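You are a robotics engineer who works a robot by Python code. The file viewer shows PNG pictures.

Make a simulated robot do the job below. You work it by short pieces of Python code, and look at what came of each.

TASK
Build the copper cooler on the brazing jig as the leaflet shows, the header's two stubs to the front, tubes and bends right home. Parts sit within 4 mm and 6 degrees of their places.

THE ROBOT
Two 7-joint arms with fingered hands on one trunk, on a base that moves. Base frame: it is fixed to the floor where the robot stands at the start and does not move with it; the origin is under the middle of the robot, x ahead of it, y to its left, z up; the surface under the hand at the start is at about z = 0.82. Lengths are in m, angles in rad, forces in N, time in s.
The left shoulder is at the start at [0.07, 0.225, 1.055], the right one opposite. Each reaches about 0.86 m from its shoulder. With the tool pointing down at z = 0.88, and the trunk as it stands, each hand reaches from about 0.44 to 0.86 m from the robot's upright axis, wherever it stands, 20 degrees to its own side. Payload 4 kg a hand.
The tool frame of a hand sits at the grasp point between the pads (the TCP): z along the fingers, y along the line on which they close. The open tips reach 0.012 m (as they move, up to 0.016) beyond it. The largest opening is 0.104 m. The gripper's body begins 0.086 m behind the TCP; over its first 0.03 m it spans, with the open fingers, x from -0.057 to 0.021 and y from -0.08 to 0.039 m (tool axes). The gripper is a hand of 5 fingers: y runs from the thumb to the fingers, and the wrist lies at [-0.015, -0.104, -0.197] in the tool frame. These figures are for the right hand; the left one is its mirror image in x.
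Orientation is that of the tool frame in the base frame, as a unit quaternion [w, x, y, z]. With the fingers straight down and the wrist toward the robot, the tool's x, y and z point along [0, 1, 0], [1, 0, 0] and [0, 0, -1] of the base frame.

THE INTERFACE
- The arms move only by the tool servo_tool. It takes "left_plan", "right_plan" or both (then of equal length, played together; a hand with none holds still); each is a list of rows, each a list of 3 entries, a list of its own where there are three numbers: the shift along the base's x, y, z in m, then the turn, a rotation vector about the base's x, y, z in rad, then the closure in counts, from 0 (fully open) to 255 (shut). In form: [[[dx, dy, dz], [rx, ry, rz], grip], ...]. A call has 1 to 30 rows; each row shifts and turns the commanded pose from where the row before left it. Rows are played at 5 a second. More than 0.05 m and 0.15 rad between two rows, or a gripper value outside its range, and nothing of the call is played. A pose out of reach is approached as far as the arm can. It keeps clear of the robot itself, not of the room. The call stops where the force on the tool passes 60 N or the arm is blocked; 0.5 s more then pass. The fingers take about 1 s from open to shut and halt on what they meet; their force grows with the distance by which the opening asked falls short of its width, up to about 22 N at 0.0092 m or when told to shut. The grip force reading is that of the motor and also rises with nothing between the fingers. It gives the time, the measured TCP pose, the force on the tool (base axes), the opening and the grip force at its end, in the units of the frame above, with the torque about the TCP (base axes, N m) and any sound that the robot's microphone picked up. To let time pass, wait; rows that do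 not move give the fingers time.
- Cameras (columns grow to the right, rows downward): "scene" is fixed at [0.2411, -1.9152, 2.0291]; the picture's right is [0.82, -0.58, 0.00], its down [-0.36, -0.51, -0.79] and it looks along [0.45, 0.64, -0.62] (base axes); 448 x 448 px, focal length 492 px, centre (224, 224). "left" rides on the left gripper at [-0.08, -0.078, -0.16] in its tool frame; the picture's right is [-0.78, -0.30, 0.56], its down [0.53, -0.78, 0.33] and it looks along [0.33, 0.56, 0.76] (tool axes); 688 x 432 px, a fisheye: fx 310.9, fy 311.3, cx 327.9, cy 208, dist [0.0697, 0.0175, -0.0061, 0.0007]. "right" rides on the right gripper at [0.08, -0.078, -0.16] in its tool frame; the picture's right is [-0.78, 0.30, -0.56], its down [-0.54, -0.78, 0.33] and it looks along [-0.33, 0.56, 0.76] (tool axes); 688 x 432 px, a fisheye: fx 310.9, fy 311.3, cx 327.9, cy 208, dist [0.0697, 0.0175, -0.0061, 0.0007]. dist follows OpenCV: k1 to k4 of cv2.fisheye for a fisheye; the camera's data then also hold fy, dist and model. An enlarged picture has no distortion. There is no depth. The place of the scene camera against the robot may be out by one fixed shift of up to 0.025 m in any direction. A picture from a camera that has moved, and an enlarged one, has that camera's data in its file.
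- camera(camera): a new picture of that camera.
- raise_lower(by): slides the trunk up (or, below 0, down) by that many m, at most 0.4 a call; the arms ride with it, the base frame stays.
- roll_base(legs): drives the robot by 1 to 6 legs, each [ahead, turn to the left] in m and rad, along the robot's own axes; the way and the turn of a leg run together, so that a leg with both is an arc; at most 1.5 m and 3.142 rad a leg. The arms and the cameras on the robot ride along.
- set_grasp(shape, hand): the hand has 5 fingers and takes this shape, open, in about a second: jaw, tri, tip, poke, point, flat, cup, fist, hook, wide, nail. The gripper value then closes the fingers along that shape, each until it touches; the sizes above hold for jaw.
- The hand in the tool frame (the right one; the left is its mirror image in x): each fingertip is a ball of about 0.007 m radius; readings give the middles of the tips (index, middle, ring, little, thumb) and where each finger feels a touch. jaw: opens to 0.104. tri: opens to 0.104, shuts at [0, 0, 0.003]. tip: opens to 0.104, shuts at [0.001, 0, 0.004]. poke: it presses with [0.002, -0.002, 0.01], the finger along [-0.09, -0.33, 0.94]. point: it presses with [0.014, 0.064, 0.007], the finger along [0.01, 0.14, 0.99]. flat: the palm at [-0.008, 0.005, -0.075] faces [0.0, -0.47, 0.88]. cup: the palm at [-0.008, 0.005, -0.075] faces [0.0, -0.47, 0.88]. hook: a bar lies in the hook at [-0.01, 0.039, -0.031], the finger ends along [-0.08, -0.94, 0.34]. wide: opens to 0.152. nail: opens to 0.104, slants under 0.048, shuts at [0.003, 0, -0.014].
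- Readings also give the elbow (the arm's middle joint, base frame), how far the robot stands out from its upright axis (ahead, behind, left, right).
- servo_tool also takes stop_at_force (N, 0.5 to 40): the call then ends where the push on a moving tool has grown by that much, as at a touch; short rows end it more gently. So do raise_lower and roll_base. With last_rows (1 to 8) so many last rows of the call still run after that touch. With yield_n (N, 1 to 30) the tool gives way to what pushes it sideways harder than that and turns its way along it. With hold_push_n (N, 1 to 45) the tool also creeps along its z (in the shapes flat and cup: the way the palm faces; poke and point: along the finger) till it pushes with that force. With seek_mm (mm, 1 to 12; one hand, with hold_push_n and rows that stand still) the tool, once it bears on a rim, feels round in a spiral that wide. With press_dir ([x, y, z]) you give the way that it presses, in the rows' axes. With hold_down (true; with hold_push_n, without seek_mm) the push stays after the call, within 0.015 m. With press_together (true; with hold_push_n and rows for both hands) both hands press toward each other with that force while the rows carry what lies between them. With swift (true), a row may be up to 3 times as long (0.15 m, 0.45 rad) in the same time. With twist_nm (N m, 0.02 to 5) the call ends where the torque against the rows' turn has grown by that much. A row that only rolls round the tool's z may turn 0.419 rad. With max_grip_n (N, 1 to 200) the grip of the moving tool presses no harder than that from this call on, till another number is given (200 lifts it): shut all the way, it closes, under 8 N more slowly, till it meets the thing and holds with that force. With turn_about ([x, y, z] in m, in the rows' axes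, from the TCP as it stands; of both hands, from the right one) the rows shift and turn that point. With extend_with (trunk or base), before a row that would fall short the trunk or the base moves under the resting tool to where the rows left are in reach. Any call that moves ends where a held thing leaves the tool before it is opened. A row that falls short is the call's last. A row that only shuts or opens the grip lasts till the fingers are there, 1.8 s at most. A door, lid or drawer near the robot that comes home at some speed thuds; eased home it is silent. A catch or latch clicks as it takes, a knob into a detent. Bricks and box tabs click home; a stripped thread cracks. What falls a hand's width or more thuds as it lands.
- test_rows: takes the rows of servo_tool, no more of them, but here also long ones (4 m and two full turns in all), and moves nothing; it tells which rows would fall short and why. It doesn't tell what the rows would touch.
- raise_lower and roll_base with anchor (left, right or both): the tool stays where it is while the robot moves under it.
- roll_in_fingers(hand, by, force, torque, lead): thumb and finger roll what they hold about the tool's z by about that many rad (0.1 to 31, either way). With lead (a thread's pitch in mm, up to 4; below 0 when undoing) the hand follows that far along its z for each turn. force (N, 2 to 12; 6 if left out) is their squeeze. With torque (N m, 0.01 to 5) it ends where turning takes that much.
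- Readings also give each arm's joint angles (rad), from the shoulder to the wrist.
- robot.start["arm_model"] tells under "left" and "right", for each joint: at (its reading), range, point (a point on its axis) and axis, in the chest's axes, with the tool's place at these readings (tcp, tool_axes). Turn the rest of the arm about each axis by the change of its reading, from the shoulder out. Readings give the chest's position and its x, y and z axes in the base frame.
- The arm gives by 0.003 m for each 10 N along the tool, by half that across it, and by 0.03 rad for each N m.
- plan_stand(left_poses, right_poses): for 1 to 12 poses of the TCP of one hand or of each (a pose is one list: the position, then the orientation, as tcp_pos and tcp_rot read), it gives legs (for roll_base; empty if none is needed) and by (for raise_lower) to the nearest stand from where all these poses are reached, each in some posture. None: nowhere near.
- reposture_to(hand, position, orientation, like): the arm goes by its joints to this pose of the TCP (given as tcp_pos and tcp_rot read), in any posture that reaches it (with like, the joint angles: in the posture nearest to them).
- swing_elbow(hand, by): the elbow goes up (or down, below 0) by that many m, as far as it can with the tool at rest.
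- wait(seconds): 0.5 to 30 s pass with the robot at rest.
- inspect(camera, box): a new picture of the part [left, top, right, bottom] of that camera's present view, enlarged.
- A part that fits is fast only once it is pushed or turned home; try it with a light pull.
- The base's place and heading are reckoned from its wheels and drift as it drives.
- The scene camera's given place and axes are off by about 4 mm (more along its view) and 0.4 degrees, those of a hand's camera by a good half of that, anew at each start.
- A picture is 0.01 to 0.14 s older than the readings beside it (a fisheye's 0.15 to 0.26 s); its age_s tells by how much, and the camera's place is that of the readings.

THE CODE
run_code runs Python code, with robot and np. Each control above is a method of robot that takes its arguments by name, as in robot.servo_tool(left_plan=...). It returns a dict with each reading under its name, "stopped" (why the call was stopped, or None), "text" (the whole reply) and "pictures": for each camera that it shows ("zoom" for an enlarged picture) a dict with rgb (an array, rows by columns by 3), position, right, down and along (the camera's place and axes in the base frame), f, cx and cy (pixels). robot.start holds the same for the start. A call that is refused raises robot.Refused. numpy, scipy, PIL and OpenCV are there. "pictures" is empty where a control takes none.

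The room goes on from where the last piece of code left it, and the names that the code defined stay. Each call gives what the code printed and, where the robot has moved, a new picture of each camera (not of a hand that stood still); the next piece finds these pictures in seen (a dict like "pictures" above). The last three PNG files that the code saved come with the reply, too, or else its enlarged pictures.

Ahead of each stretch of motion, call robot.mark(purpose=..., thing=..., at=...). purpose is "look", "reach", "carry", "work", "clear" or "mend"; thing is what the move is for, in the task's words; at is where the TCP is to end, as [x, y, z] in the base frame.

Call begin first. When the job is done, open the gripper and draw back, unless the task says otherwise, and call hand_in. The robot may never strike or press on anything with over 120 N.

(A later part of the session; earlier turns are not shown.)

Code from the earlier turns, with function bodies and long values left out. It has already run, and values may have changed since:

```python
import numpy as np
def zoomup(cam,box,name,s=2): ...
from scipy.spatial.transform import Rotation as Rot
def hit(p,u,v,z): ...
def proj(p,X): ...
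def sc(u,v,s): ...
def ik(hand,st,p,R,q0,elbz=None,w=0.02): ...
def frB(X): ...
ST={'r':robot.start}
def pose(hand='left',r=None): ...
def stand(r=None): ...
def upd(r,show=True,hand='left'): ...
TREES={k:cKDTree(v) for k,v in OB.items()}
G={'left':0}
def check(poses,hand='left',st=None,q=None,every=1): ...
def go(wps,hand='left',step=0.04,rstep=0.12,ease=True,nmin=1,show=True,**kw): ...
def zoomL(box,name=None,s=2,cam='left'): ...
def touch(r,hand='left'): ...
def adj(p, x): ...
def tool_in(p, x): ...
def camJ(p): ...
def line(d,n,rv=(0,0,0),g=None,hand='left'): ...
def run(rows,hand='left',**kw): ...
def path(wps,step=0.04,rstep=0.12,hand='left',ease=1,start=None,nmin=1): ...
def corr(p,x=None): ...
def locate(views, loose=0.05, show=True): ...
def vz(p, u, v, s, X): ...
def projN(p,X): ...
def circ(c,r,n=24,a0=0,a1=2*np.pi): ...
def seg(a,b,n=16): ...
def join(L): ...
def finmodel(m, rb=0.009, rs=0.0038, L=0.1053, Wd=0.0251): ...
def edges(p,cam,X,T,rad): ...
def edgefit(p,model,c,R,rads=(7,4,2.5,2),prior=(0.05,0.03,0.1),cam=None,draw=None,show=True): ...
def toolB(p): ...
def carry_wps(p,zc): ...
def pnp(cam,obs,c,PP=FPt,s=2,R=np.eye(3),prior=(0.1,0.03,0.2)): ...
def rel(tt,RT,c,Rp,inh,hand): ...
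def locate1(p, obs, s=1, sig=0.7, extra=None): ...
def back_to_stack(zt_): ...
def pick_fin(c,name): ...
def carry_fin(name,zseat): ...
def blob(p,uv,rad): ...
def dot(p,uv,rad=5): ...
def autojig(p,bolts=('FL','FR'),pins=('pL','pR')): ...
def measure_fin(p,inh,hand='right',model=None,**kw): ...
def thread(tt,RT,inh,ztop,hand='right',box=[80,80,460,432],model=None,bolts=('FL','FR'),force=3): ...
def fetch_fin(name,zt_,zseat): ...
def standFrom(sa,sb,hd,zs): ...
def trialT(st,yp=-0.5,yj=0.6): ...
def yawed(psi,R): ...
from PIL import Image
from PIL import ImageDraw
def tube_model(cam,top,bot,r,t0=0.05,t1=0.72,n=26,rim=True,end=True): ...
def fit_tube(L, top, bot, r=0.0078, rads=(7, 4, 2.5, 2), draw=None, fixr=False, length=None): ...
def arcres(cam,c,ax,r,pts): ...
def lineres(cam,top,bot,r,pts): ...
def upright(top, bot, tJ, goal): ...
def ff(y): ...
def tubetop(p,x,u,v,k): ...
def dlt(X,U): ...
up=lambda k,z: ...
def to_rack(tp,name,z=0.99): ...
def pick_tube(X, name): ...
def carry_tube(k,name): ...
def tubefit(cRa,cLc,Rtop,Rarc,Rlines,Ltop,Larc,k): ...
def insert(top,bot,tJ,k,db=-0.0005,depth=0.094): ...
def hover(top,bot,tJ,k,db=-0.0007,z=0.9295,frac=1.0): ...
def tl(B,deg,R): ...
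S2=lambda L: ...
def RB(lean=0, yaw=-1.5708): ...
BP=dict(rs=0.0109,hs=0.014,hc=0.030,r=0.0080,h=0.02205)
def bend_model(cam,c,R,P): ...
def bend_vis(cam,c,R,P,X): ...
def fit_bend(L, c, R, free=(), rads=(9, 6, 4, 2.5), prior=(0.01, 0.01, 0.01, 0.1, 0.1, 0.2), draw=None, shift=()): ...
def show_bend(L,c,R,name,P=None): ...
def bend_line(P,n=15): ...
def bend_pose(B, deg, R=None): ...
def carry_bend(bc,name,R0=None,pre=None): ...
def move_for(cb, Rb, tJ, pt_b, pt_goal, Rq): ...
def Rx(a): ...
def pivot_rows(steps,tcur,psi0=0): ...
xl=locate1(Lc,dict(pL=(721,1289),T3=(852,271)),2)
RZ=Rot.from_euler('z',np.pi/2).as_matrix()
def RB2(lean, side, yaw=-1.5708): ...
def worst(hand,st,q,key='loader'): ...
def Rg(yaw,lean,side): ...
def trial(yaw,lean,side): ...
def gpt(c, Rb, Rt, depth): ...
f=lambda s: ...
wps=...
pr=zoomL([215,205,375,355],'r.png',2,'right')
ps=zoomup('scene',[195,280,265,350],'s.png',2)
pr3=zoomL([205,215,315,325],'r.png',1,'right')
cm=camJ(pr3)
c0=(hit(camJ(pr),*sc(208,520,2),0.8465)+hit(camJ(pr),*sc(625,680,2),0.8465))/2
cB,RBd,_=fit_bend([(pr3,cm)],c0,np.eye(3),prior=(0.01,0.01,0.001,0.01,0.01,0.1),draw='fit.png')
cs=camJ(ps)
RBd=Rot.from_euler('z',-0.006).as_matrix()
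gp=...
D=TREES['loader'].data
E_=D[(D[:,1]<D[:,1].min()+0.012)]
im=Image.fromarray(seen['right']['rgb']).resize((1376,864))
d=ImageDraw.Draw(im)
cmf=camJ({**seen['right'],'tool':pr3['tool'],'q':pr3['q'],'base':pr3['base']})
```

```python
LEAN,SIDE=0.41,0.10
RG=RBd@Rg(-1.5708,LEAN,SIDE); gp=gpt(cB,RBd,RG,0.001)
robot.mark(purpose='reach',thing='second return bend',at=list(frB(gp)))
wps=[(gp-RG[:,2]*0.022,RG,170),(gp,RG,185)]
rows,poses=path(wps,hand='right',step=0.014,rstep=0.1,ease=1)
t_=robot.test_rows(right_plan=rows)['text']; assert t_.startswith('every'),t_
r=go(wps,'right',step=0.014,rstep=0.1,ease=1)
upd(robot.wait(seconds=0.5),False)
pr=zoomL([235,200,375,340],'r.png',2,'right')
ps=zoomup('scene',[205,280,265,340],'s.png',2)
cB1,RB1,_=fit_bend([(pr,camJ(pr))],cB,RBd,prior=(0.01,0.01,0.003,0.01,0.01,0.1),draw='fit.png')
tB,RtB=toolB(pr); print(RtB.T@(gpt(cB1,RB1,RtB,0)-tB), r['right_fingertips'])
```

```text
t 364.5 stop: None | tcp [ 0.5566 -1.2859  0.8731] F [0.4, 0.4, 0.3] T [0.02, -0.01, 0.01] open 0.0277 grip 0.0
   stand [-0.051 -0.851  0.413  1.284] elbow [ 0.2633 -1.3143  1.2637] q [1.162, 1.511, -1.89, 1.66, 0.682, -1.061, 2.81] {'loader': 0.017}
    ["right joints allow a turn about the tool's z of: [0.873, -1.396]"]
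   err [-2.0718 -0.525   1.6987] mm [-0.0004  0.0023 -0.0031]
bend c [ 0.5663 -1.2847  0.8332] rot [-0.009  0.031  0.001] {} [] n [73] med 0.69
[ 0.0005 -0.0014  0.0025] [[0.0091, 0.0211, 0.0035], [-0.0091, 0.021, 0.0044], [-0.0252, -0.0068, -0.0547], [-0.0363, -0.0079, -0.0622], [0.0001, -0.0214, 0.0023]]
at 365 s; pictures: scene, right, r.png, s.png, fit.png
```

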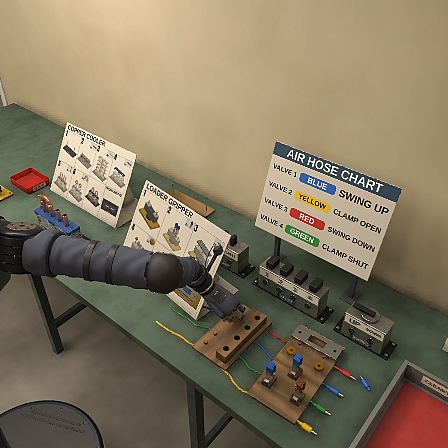

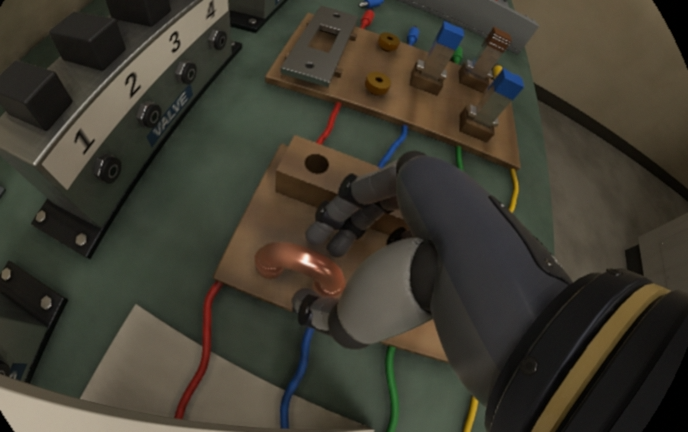

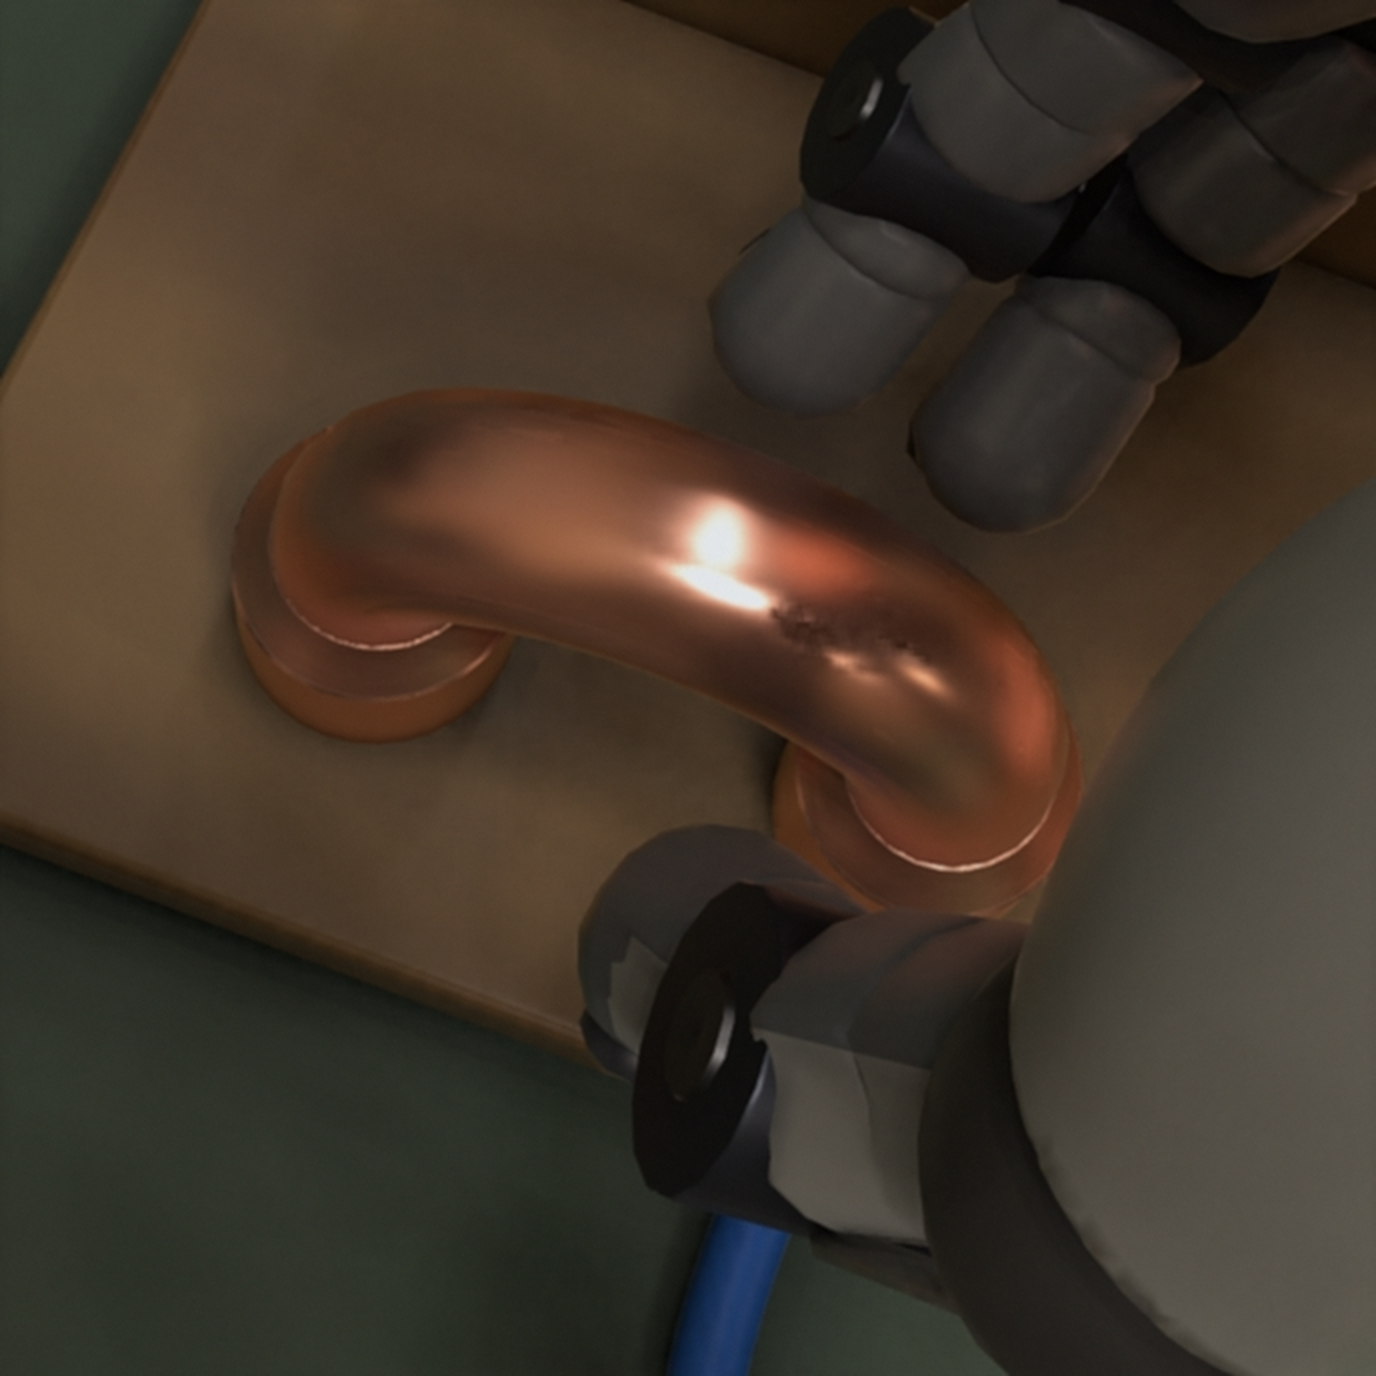

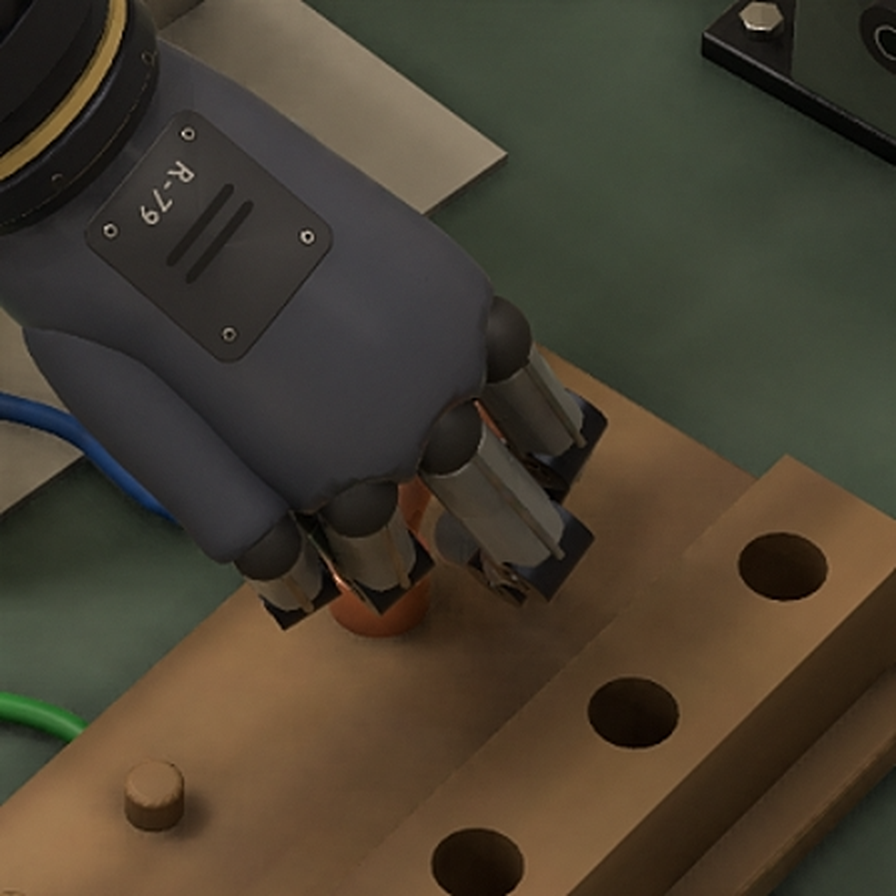

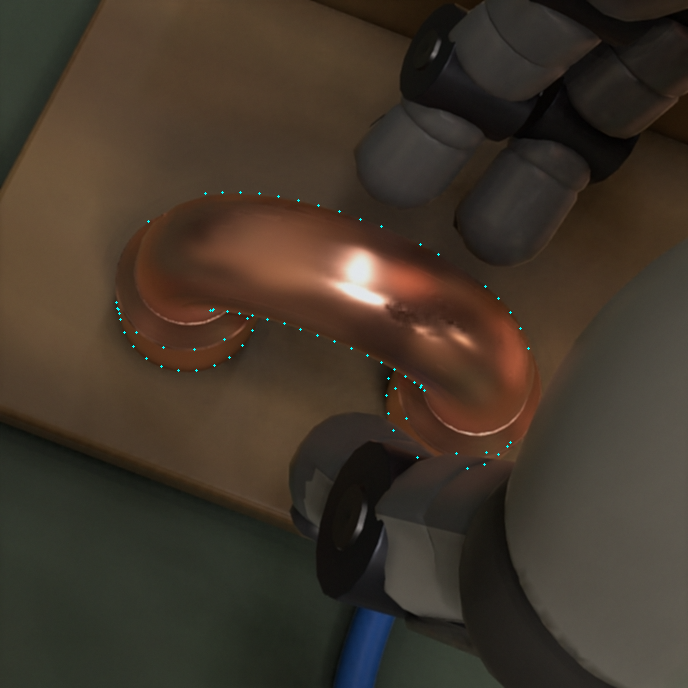

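```python
pr4=zoomL([245,210,355,320],'r.png',1,'right')
cB1,RB1,_=fit_bend([(pr4,camJ(pr4))],cB,RBd,rads=(9,6,4,3,2.5),prior=(0.01,0.01,0.01,0.001,0.001,0.05),draw='fit.png')
tB,RtB=toolB(pr4); print(RtB.T@(gpt(cB1,RB1,RtB,0)-tB))
cB1,RB1,_=fit_bend([(pr3,camJ(pr3)),(pr4,camJ(pr4))],cB,RBd,rads=(9,6,4,3,2.5),prior=(0.01,0.01,0.01,0.001,0.001,0.05),draw='fit.png')
print(RtB.T@(gpt(cB1,RB1,RtB,0)-tB))
# fingertips as the camera sees them
im=Image.fromarray(pr4['rgb']); d=ImageDraw.Draw(im); cm=camJ(pr4)
for t_ in np.array(ST['r']['right_fingertips'])[[0,1,4]]:
    X_=tB+RtB@t_; u,v=projN(cm,X_[None])[0]; rr=0.007*cm['f']/((X_-cm['position'])@cm['along']); d.ellipse([u-rr,v-rr,u+rr,v+rr],outline=(0,255,255))
im.save('r.png')
```

```text
bend c [ 0.5665 -1.2848  0.8326] rot [-0.006 -0.    -0.005] {} [] n [78] med 0.31
[-0.     -0.0012  0.0028]
bend c [ 0.5679 -1.2855  0.8319] rot [ 0.    -0.    -0.006] {} [] n [89, 37] med 0.6
[ 0.001  -0.0002  0.0039]
at 365 s; pictures: fit.png, r.png
```

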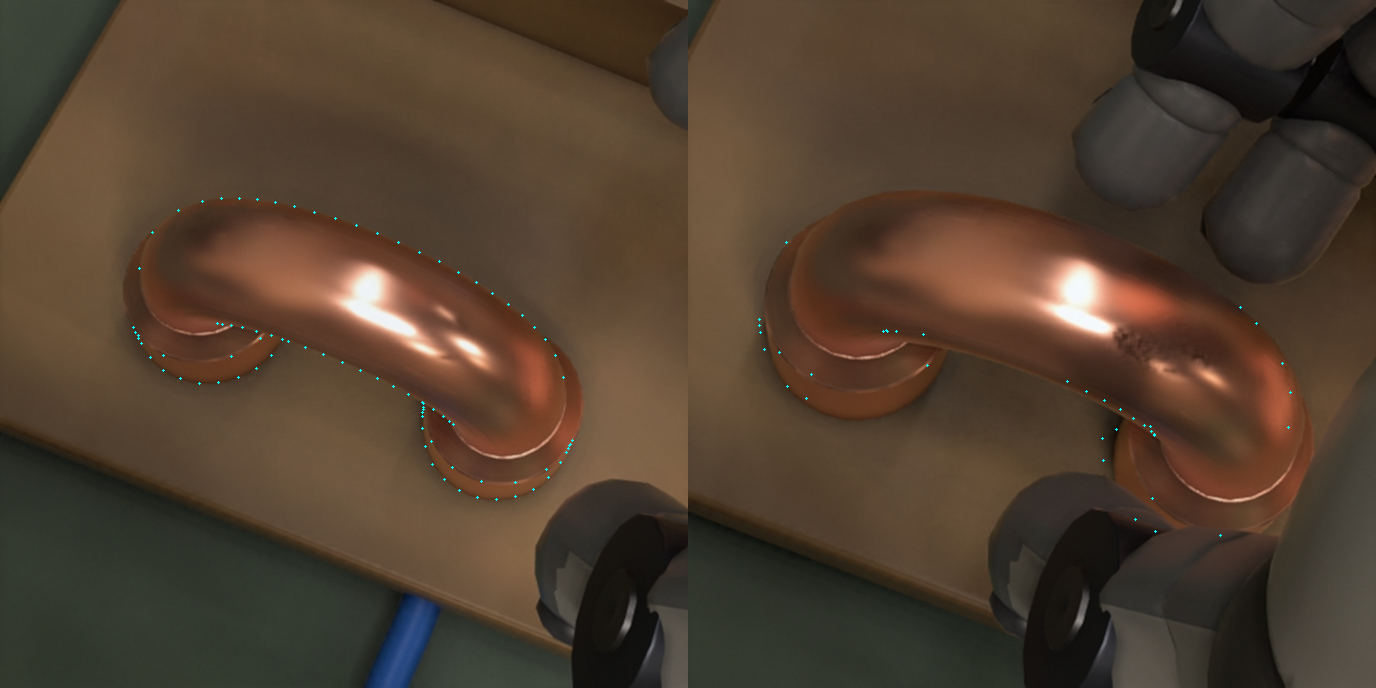

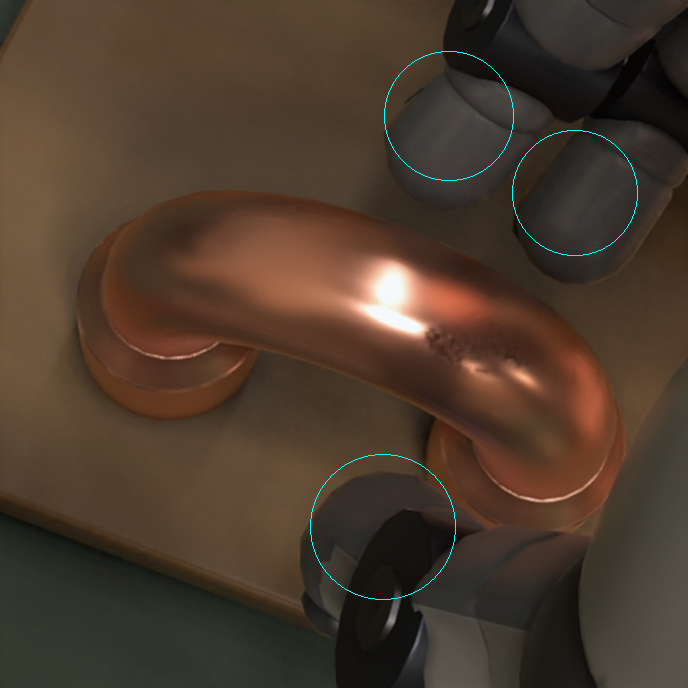

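```python
p,R=pose('right'); d_=R@np.array([0.0005,0.0,0.002])
rows=line(d_,1,g=198,hand='right')+line([0,0,0],1,g=214,hand='right')+line([0,0,0],1,g=229,hand='right')
r=run(rows,'right'); print(r['right_fingertips'])
upd(robot.wait(seconds=0.5),True,'right'); print(ST['r']['right_fingertips'],[l for l in ST['r']['text'].split('\n') if 'touch' in l or 'feel' in l])
pr4=zoomL([245,210,355,320],'r.png',1,'right')
cB1,RB1,_=fit_bend([(pr4,camJ(pr4))],[0.5665,-1.2848,0.8326],RBd,rads=(9,6,4,3,2.5),prior=(0.01,0.01,0.01,0.03,0.03,0.05),draw='fit.png')
tB,RtB=toolB(pr4); print(RtB.T@(gpt(cB1,RB1,RtB,0)-tB))
```

```text
t 366.6 stop: None | tcp [ 0.5586 -1.2863  0.8701] F [-1.4, -0.4, 0.3] T [0.02, -0.03, -0.01] open 0.0157 grip 15.2
   stand [-0.051 -0.851  0.413  1.284] elbow [ 0.2643 -1.3148  1.2608] q [1.161, 1.51, -1.892, 1.655, 0.684, -1.056, 2.81] {'loader': 0.016}
    ["right joints allow a turn about the tool's z of: [0.873, -1.396]"]
[[0.0085, 0.0132, 0.0042], [-0.0088, 0.0143, 0.003], [-0.0245, -0.0065, -0.0615], [-0.0364, -0.0068, -0.0673], [0.0013, -0.0116, 0.0017]]
t 367.1 stop: None | tcp [ 0.5587 -1.2863  0.8701] F [0.2, 0.5, -0.5] T [0.0, 0.0, 0.0] open 0.0157 grip 12.5
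   stand [-0.051 -0.851  0.413  1.284] elbow [ 0.2643 -1.3148  1.2608] q [1.161, 1.51, -1.892, 1.655, 0.684, -1.056, 2.81] {'loader': 0.016}
[[0.0094, 0.0129, 0.0033], [-0.0088, 0.0143, 0.003], [-0.0249, -0.0063, -0.064], [-0.0369, -0.0059, -0.0703], [0.0009, -0.0137, 0.002]] ['right_touch: [[0.009, 0.0081, 0.0022], [-0.0092, 0.0095, 0.003], -, -, [0.0009, -0.0074, 0.002]]']
bend c [ 0.5668 -1.2852  0.8317] rot [ 0.001  0.022 -0.001] {} [] n [56] med 0.49
[-0.0006 -0.001   0.0005]
at 367 s; pictures: scene, right, r.png, fit.png
```

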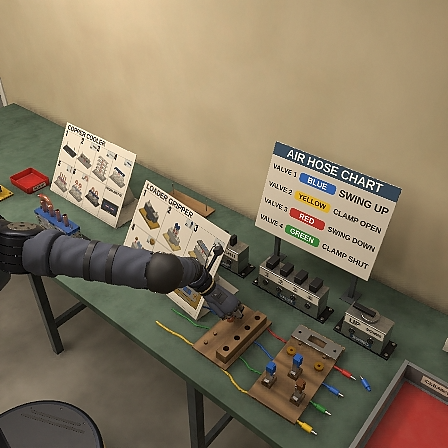

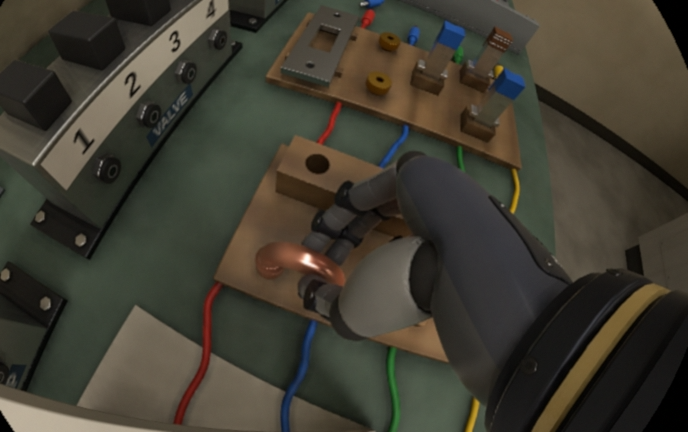

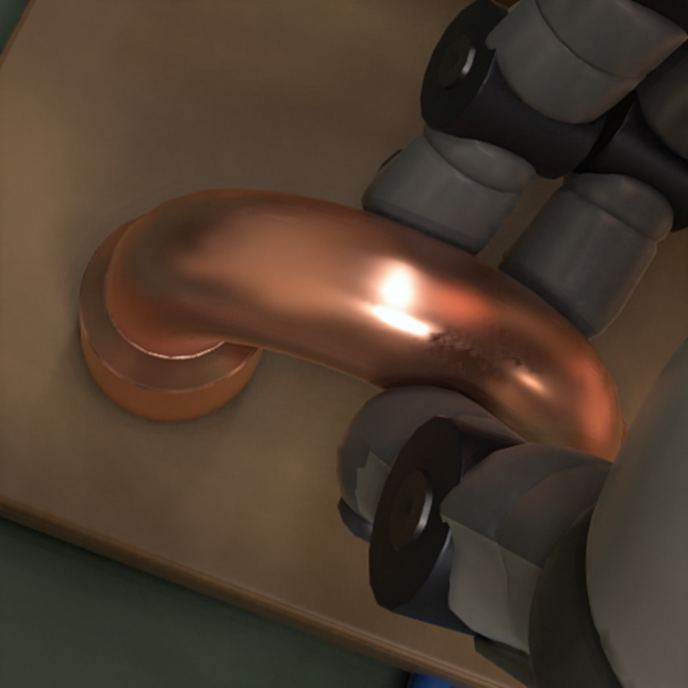

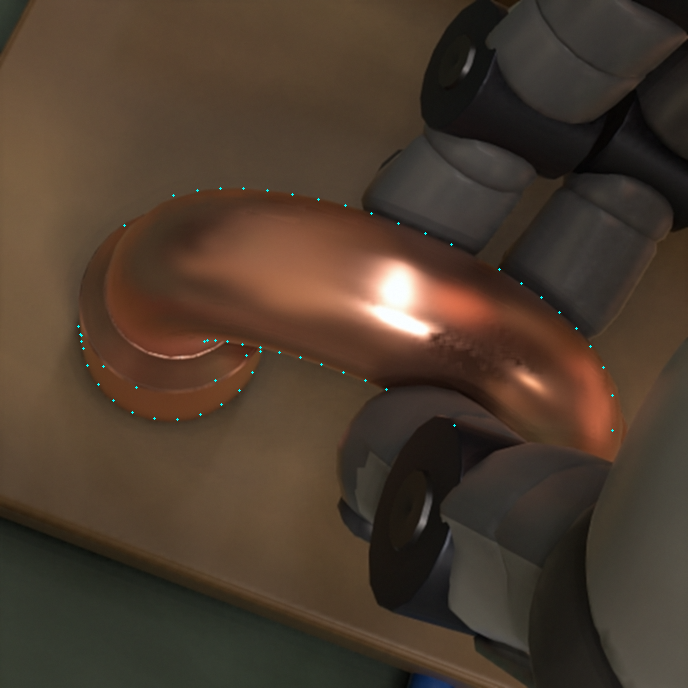

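```python
robot.mark(purpose='carry',thing='second return bend',at=list(frB([0.45,-0.598,1.0])))
cT=RtB.T@(np.array([0.5665,-1.2852,0.8322])-tB); RT=RtB.T@RBd   # the bend in the tool frame
rows=line([0,0,0.004],1,hand='right')+line([0,0,0.008],1,hand='right')+line([-0.001,0,0.012],1,hand='right')
r=run(rows,'right')
upd(robot.wait(seconds=0.5),True,'right'); print(ST['r']['right_fingertips'],touch(ST['r'],'right'))
pr4=zoomL([245,210,355,320],'r.png',1,'right'); tB,RtB=toolB(pr4)
cB1,RB1,_=fit_bend([(pr4,camJ(pr4))],tB+RtB@cT,RtB@RT,rads=(9,6,4,3,2.5),prior=(0.01,0.01,0.01,0.05,0.05,0.05),draw='fit.png')
print(cT,RtB.T@(cB1-tB),Rot.from_matrix(RtB.T@RB1@RT.T).as_rotvec())
```

```text
t 368.2 stop: None | tcp [ 0.5579 -1.2858  0.8942] F [0.4, 0.7, -1.5] T [0.02, 0.02, -0.01] open 0.0141 grip 10.6
   stand [-0.051 -0.851  0.413  1.284] elbow [ 0.2529 -1.3227  1.2711] q [1.187, 1.56, -1.852, 1.709, 0.702, -1.1, 2.759] {'loader': 0.028}
    ["right joints allow a turn about the tool's z of: [0.873, -1.571]"]
t 368.7 stop: None | tcp [ 0.5582 -1.2859  0.894 ] F [-0.5, 0.0, -0.5] T [-0.02, 0.0, -0.01] open 0.0143 grip 9.1
   stand [-0.051 -0.851  0.413  1.284] elbow [ 0.2529 -1.3227  1.2711] q [1.187, 1.559, -1.852, 1.707, 0.7, -1.098, 2.761] {'loader': 0.028}
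[[0.0087, 0.0133, 0.0041], [-0.0088, 0.0143, 0.003], [-0.0245, -0.0037, -0.0664], [-0.0374, -0.005, -0.0704], [0.0003, -0.0125, 0.0019]] ['right_touch: [[0.0089, 0.0074, 0.0026], [-0.0092, 0.0095, 0.0039], -, -, [0.001, -0.0079, 0.0018]]']
bend c [ 0.566  -1.2835  0.8532] rot [0.086 0.063 0.018] {} [] n [31] med 0.5
[-0.0078  0.0026  0.0378] [-0.0094  0.0019  0.0405] [ 0.0809 -0.0745  0.016 ]
at 369 s; pictures: scene, right, r.png, fit.png
```

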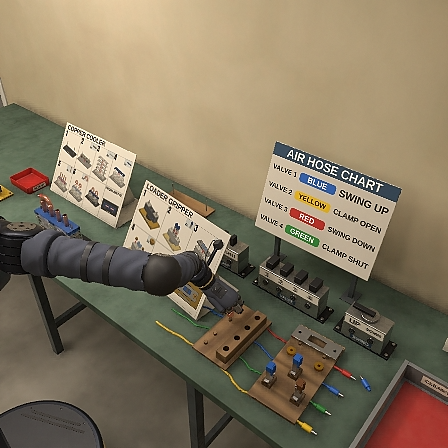

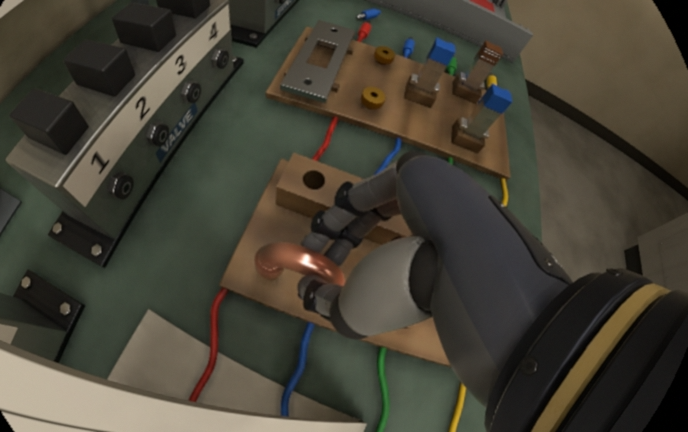

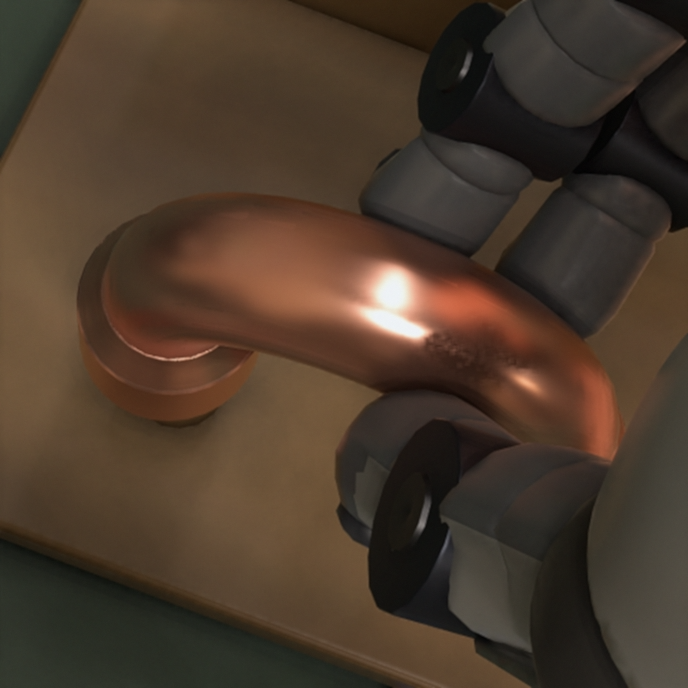

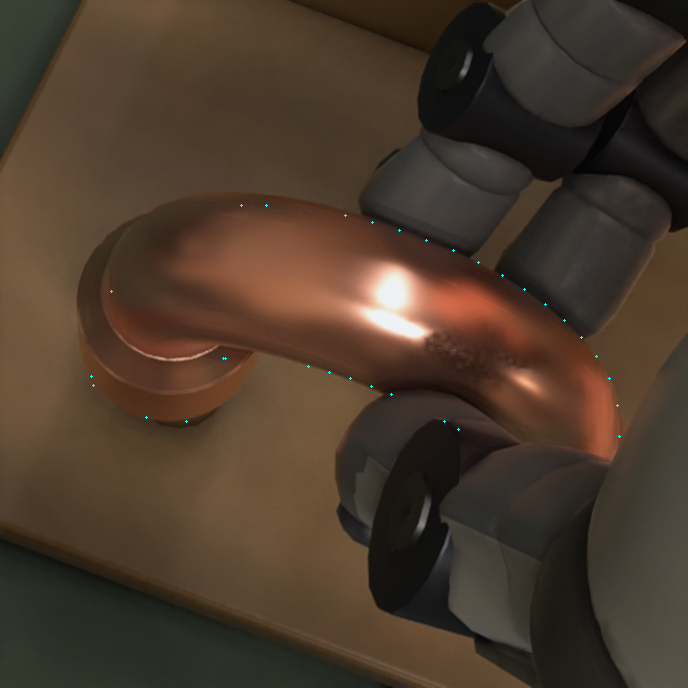

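```python
def tool_for(c,Rb): Rt_=Rb@RT.T; return np.array(c)-Rt_@cT,Rt_
Rz_=lambda a:Rot.from_euler('z',a).as_matrix()
Ry_=lambda a:Rot.from_euler('y',a).as_matrix()
c=G['right']; p,R=pose('right')
wps=[(p+[-0.018,-0.002,0.035],R,c),([0.50,-1.28,0.965],Rz_(0.1)@R,c),([0.47,-1.21,1.0],Rz_(0.45)@R,c),([0.485,-1.0,1.04],Rz_(1.2)@R,c),([0.485,-0.76,1.055],Ry_(0.07)@Rz_(1.55)@R,c),
     (*tool_for([0.462,-0.615,1.0],Ry_(0.14)@RZ),c),(*tool_for([0.4535,-0.589,0.983],Ry_(np.radians(9))@RZ),c)]
rows,poses=path(wps,hand='right',step=0.04,rstep=0.11,ease=3); check(poses,'right',every=3)
mg=[]
for i in range(0,len(rows),2):
    A=rows[i:i+2]; rv=Rot.identity()
    for r_ in A: rv=Rot.from_rotvec(r_[1])*rv
    mg.append([list(map(float,np.sum([r_[0] for r_ in A],0))),list(map(float,rv.as_rotvec())),A[-1][2]])
print(len(rows),robot.test_rows(right_plan=mg)['text'][:60])
```

```text
0 [ 0.555 -1.287  0.904] e0.000 elb [ 0.25 -1.33  1.27] [ 1.2  1.6 -1.8  1.7  0.7 -1.1  2.8] {'loader': 0.036}
3 [ 0.498 -1.279  0.967] e0.000 elb [ 0.17 -1.35  1.3 ] [ 1.2  1.8 -1.8  2.1  0.7 -1.2  2.6] {}
6 [ 0.47  -1.213  0.999] e0.000 elb [ 0.14 -1.36  1.32] [ 1.2  2.  -1.7  2.3  0.6 -1.1  2.4] {}
9 [ 0.476 -1.131  1.02 ] e0.000 elb [ 0.16 -1.35  1.31] [ 1.2  1.9 -1.6  2.4  0.7 -1.   2.2] {}
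12 [ 0.484 -1.035  1.036] e0.000 elb [ 0.21 -1.34  1.29] [ 1.2  1.7 -1.5  2.4  0.8 -1.1  2. ] {}
15 [ 0.485 -0.927  1.047] e0.000 elb [ 0.3  -1.3   1.27] [ 1.3  1.4 -1.5  2.3  0.8 -1.2  1.9] {}
18 [ 0.485 -0.806  1.054] e0.000 elb [ 0.38 -1.2   1.24] [ 1.3  1.  -1.5  2.2  0.9 -1.3  1.9] {}
21 [ 0.479 -0.686  1.05 ] e0.000 elb [ 0.42 -1.09  1.23] [ 1.4  0.6 -1.5  1.9  0.9 -1.3  1.9] {}
24 [ 0.463 -0.604  1.026] e0.000 elb [ 0.43 -1.01  1.22] [ 1.4  0.4 -1.5  1.7  0.9 -1.3  1.9] {}
25 [ 0.461 -0.597  1.02 ] e0.000 elb [ 0.42 -1.    1.22] [ 1.3  0.4 -1.5  1.7  0.9 -1.3  1.9] {}
26 every row is in reach
right fingertips at the last pose, as
at 369 s; pictures: scene
```

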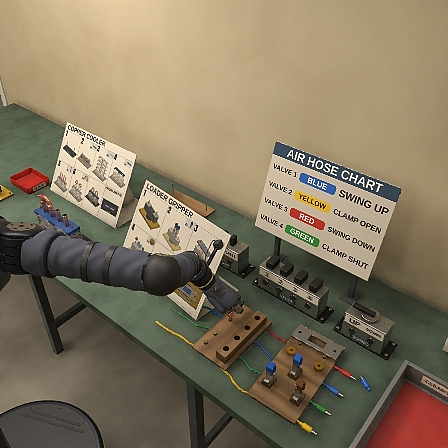

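```python
wps[-2]=(*tool_for([0.462,-0.615,1.003],Ry_(0.14)@RZ),c); wps[-1]=(*tool_for([0.4535,-0.589,0.987],Ry_(np.radians(9))@RZ),c)
r=go(wps,'right',step=0.04,rstep=0.11,ease=3)
upd(robot.wait(seconds=0.5),True,'right'); print(ST['r']['right_fingertips'],touch(ST['r'],'right'))
pl=zoomL([235,0,355,120],'l.png',2,'left')
pr=zoomL([130,130,410,410],'r.png',2,'right')
```

```text
t 374.4 stop: None | tcp [ 0.4588 -0.5958  1.0244] F [-0.1, 0.5, -0.4] T [-0.01, 0.02, 0.0] open 0.0133 grip 6.0
   stand [-0.051 -0.851  0.413  1.283] elbow [ 0.4283 -0.9971  1.2229] q [1.382, 0.379, -1.524, 1.684, 0.92, -1.309, 1.962] {}
    ["right joints allow a turn about the tool's z of: [1.92, -1.047]"]
   err [-1.7742  1.0289  0.148 ] mm [-0.0003 -0.0048  0.0035]
t 374.9 stop: None | tcp [ 0.4587 -0.596   1.0244] F [-0.1, 0.3, -0.7] T [-0.01, 0.01, 0.0] open 0.0134 grip 7.0
   stand [-0.051 -0.851  0.413  1.285] elbow [ 0.4231 -0.9977  1.2234] q [1.381, 0.379, -1.524, 1.684, 0.918, -1.309, 1.962] {}
[[0.0087, 0.0133, 0.0041], [-0.0088, 0.0139, 0.0036], [-0.0245, -0.0037, -0.0664], [-0.0374, -0.005, -0.0704], [0.0001, -0.0123, 0.0024]] ['right_touch: [[0.0101, 0.0076, 0.0033], [-0.0089, 0.0099, 0.0035], -, -, [0.0001, -0.0084, 0.0033]]']
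at 375 s; pictures: scene, right, l.png, r.png
```

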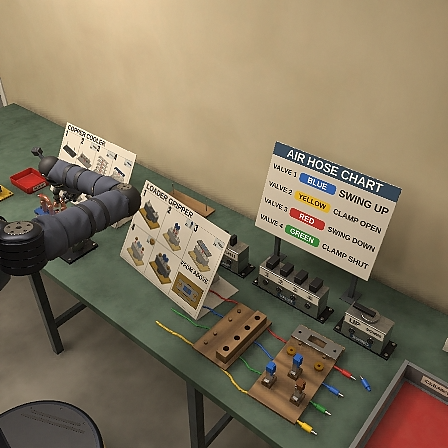

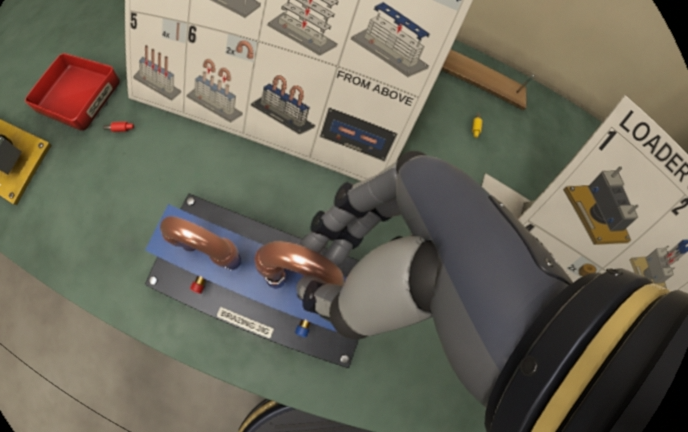

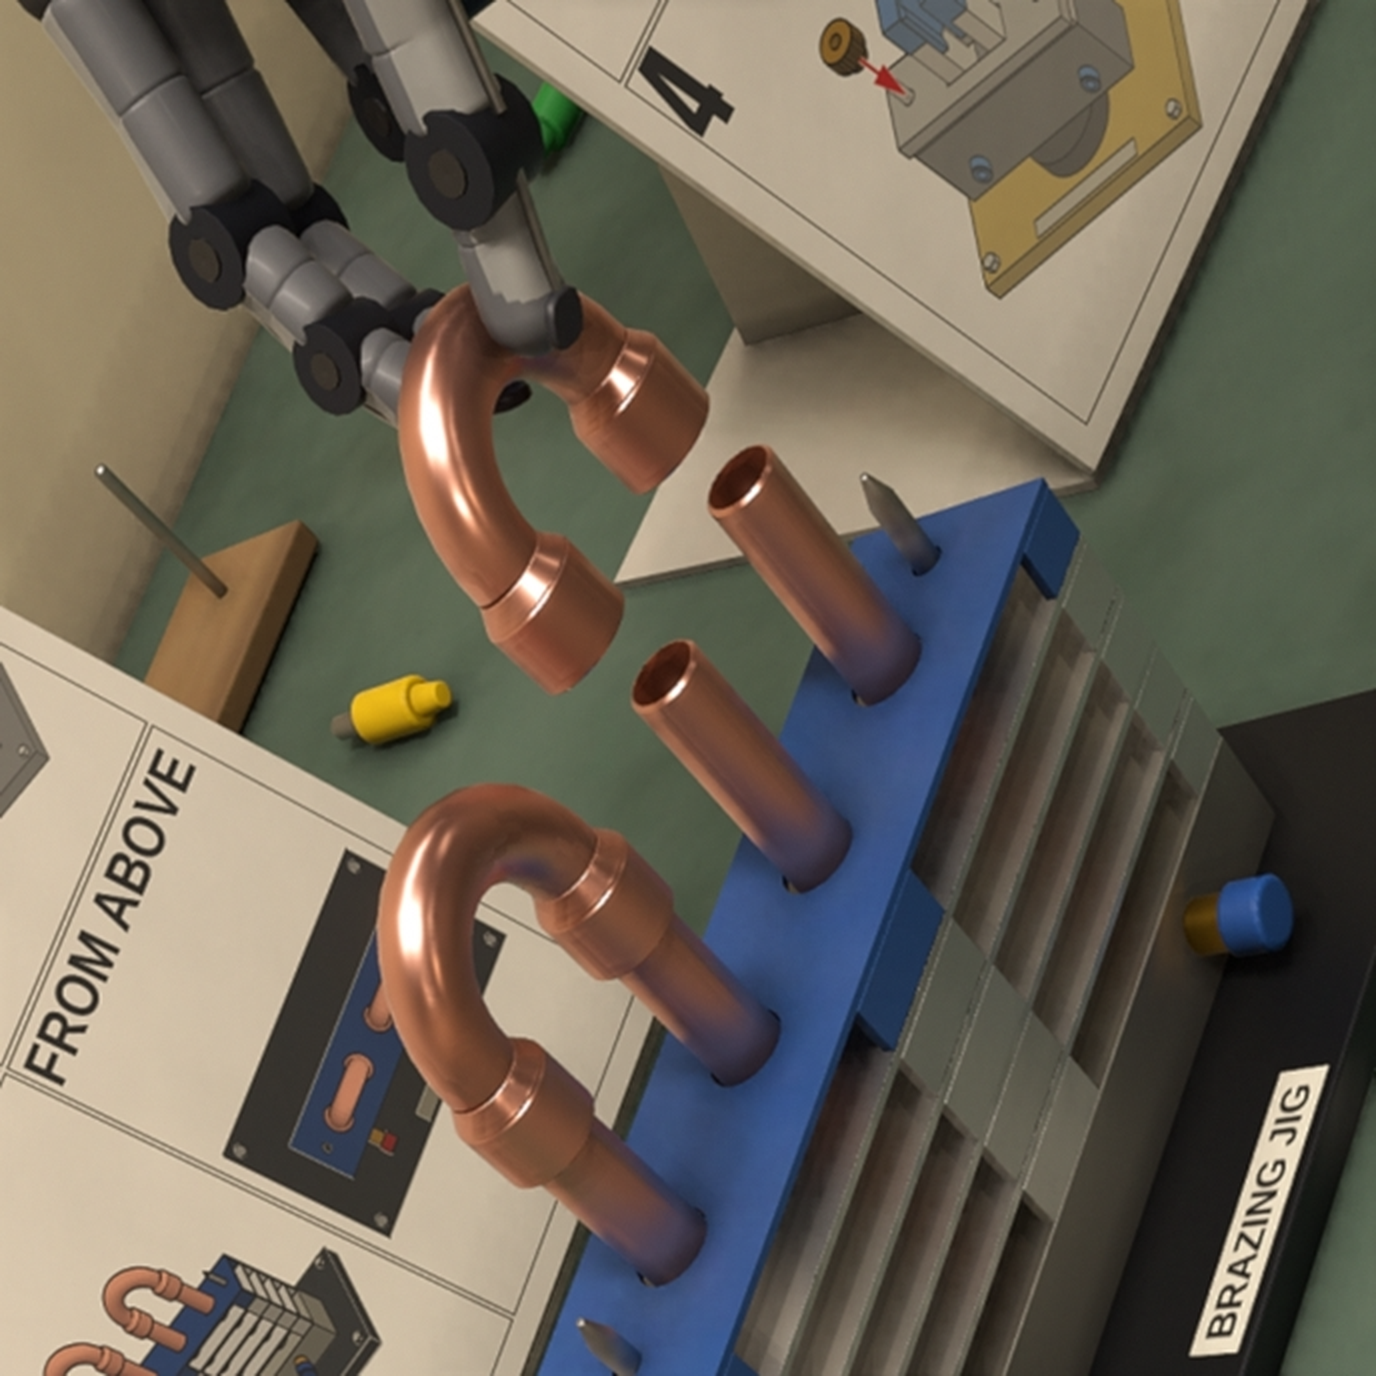

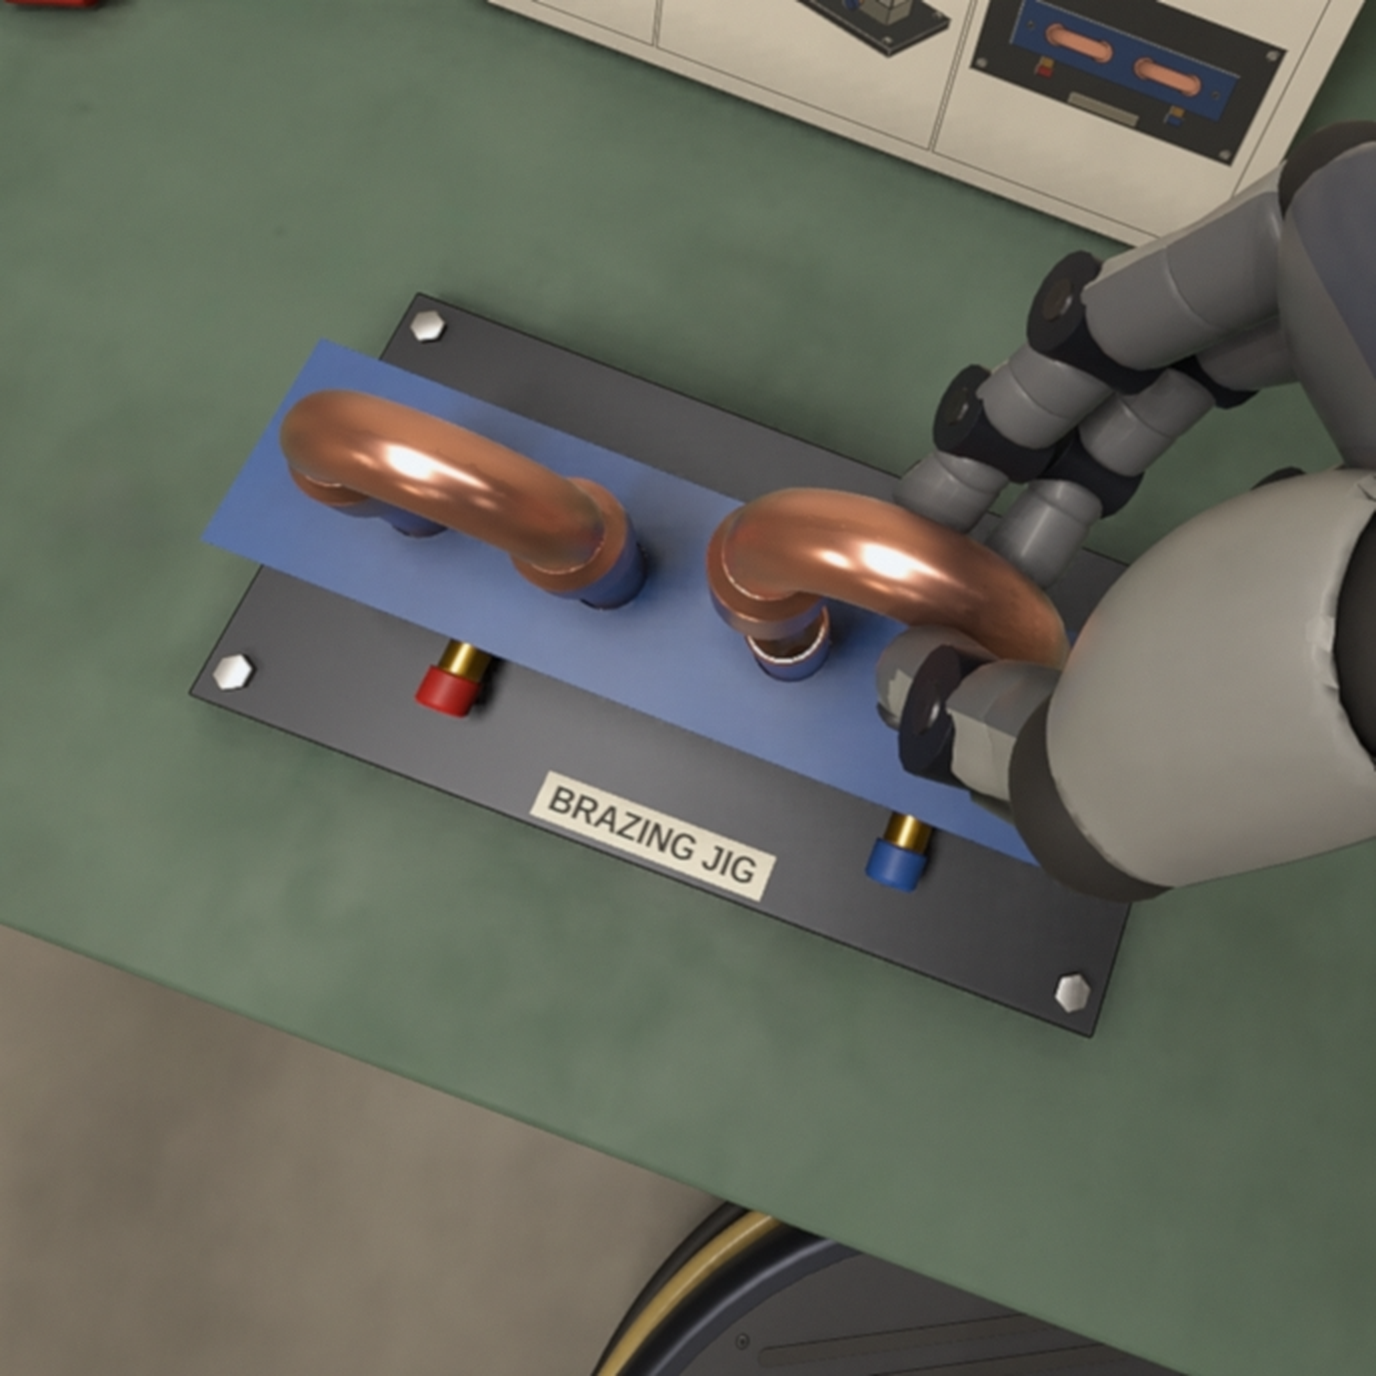

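```python
x=locate1(pr,{'FL':(233,672),'FR':(1072,993),'BL':(428,326),'qFL':(202,539),'qBL':(323,339)},2)
xl2=locate1(pl,{'pL':(581,1322),'pR':(864,477),'qFR':(1043,479),'qBR':(850,540)},2); print(xl)
pl2=zoomL([255,15,325,85],'l.png',2,'left'); pr2=zoomL([235,205,355,325],'r.png',2,'right')
tJ,RtJ=tool_in(pr,x); print(tJ)
cb,Rb,_=fit_bend([(pl2,adj(camJ(pl2),xl2)),(pr2,adj(camJ(pr2),x))],tJ+RtJ@cT,RtJ@RT,rads=(14,9,6,4,2.5),draw='fit.png')
print([np.round(cb+Rb@[s*BP['h'],0,0],4) for s in(1,-1)],Rot.from_matrix(Rb@RZ.T).as_rotvec())
```

```text
cam corr [-0.0002 -0.0011  0.0003  0.0013 -0.0042  0.0026] [-0.4 -1.5  0.5 -0.1  0.  -1.1  0.4  1.1 -0.5  1. ]
  cam corr [-0.0017  0.002  -0.0009  0.0013  0.0021 -0.0007] [ 0.   0.1  0.2  0.8 -0.9 -0.5  0.9 -0.2]
[-0.0005  0.0021 -0.0004  0.0004  0.0009  0.0016]
[ 0.4595 -0.5968  1.0248]
bend c [ 0.4502 -0.587   0.9878] rot [0.189 0.178 1.534] {} [] n [57, 27] med 0.9
[array([ 0.4508, -0.565 ,  0.9879]), array([ 0.4495, -0.6091,  0.9877])] [ 0.0067  0.2345 -0.0285]
at 375 s; pictures: l.png, r.png, fit.png
```

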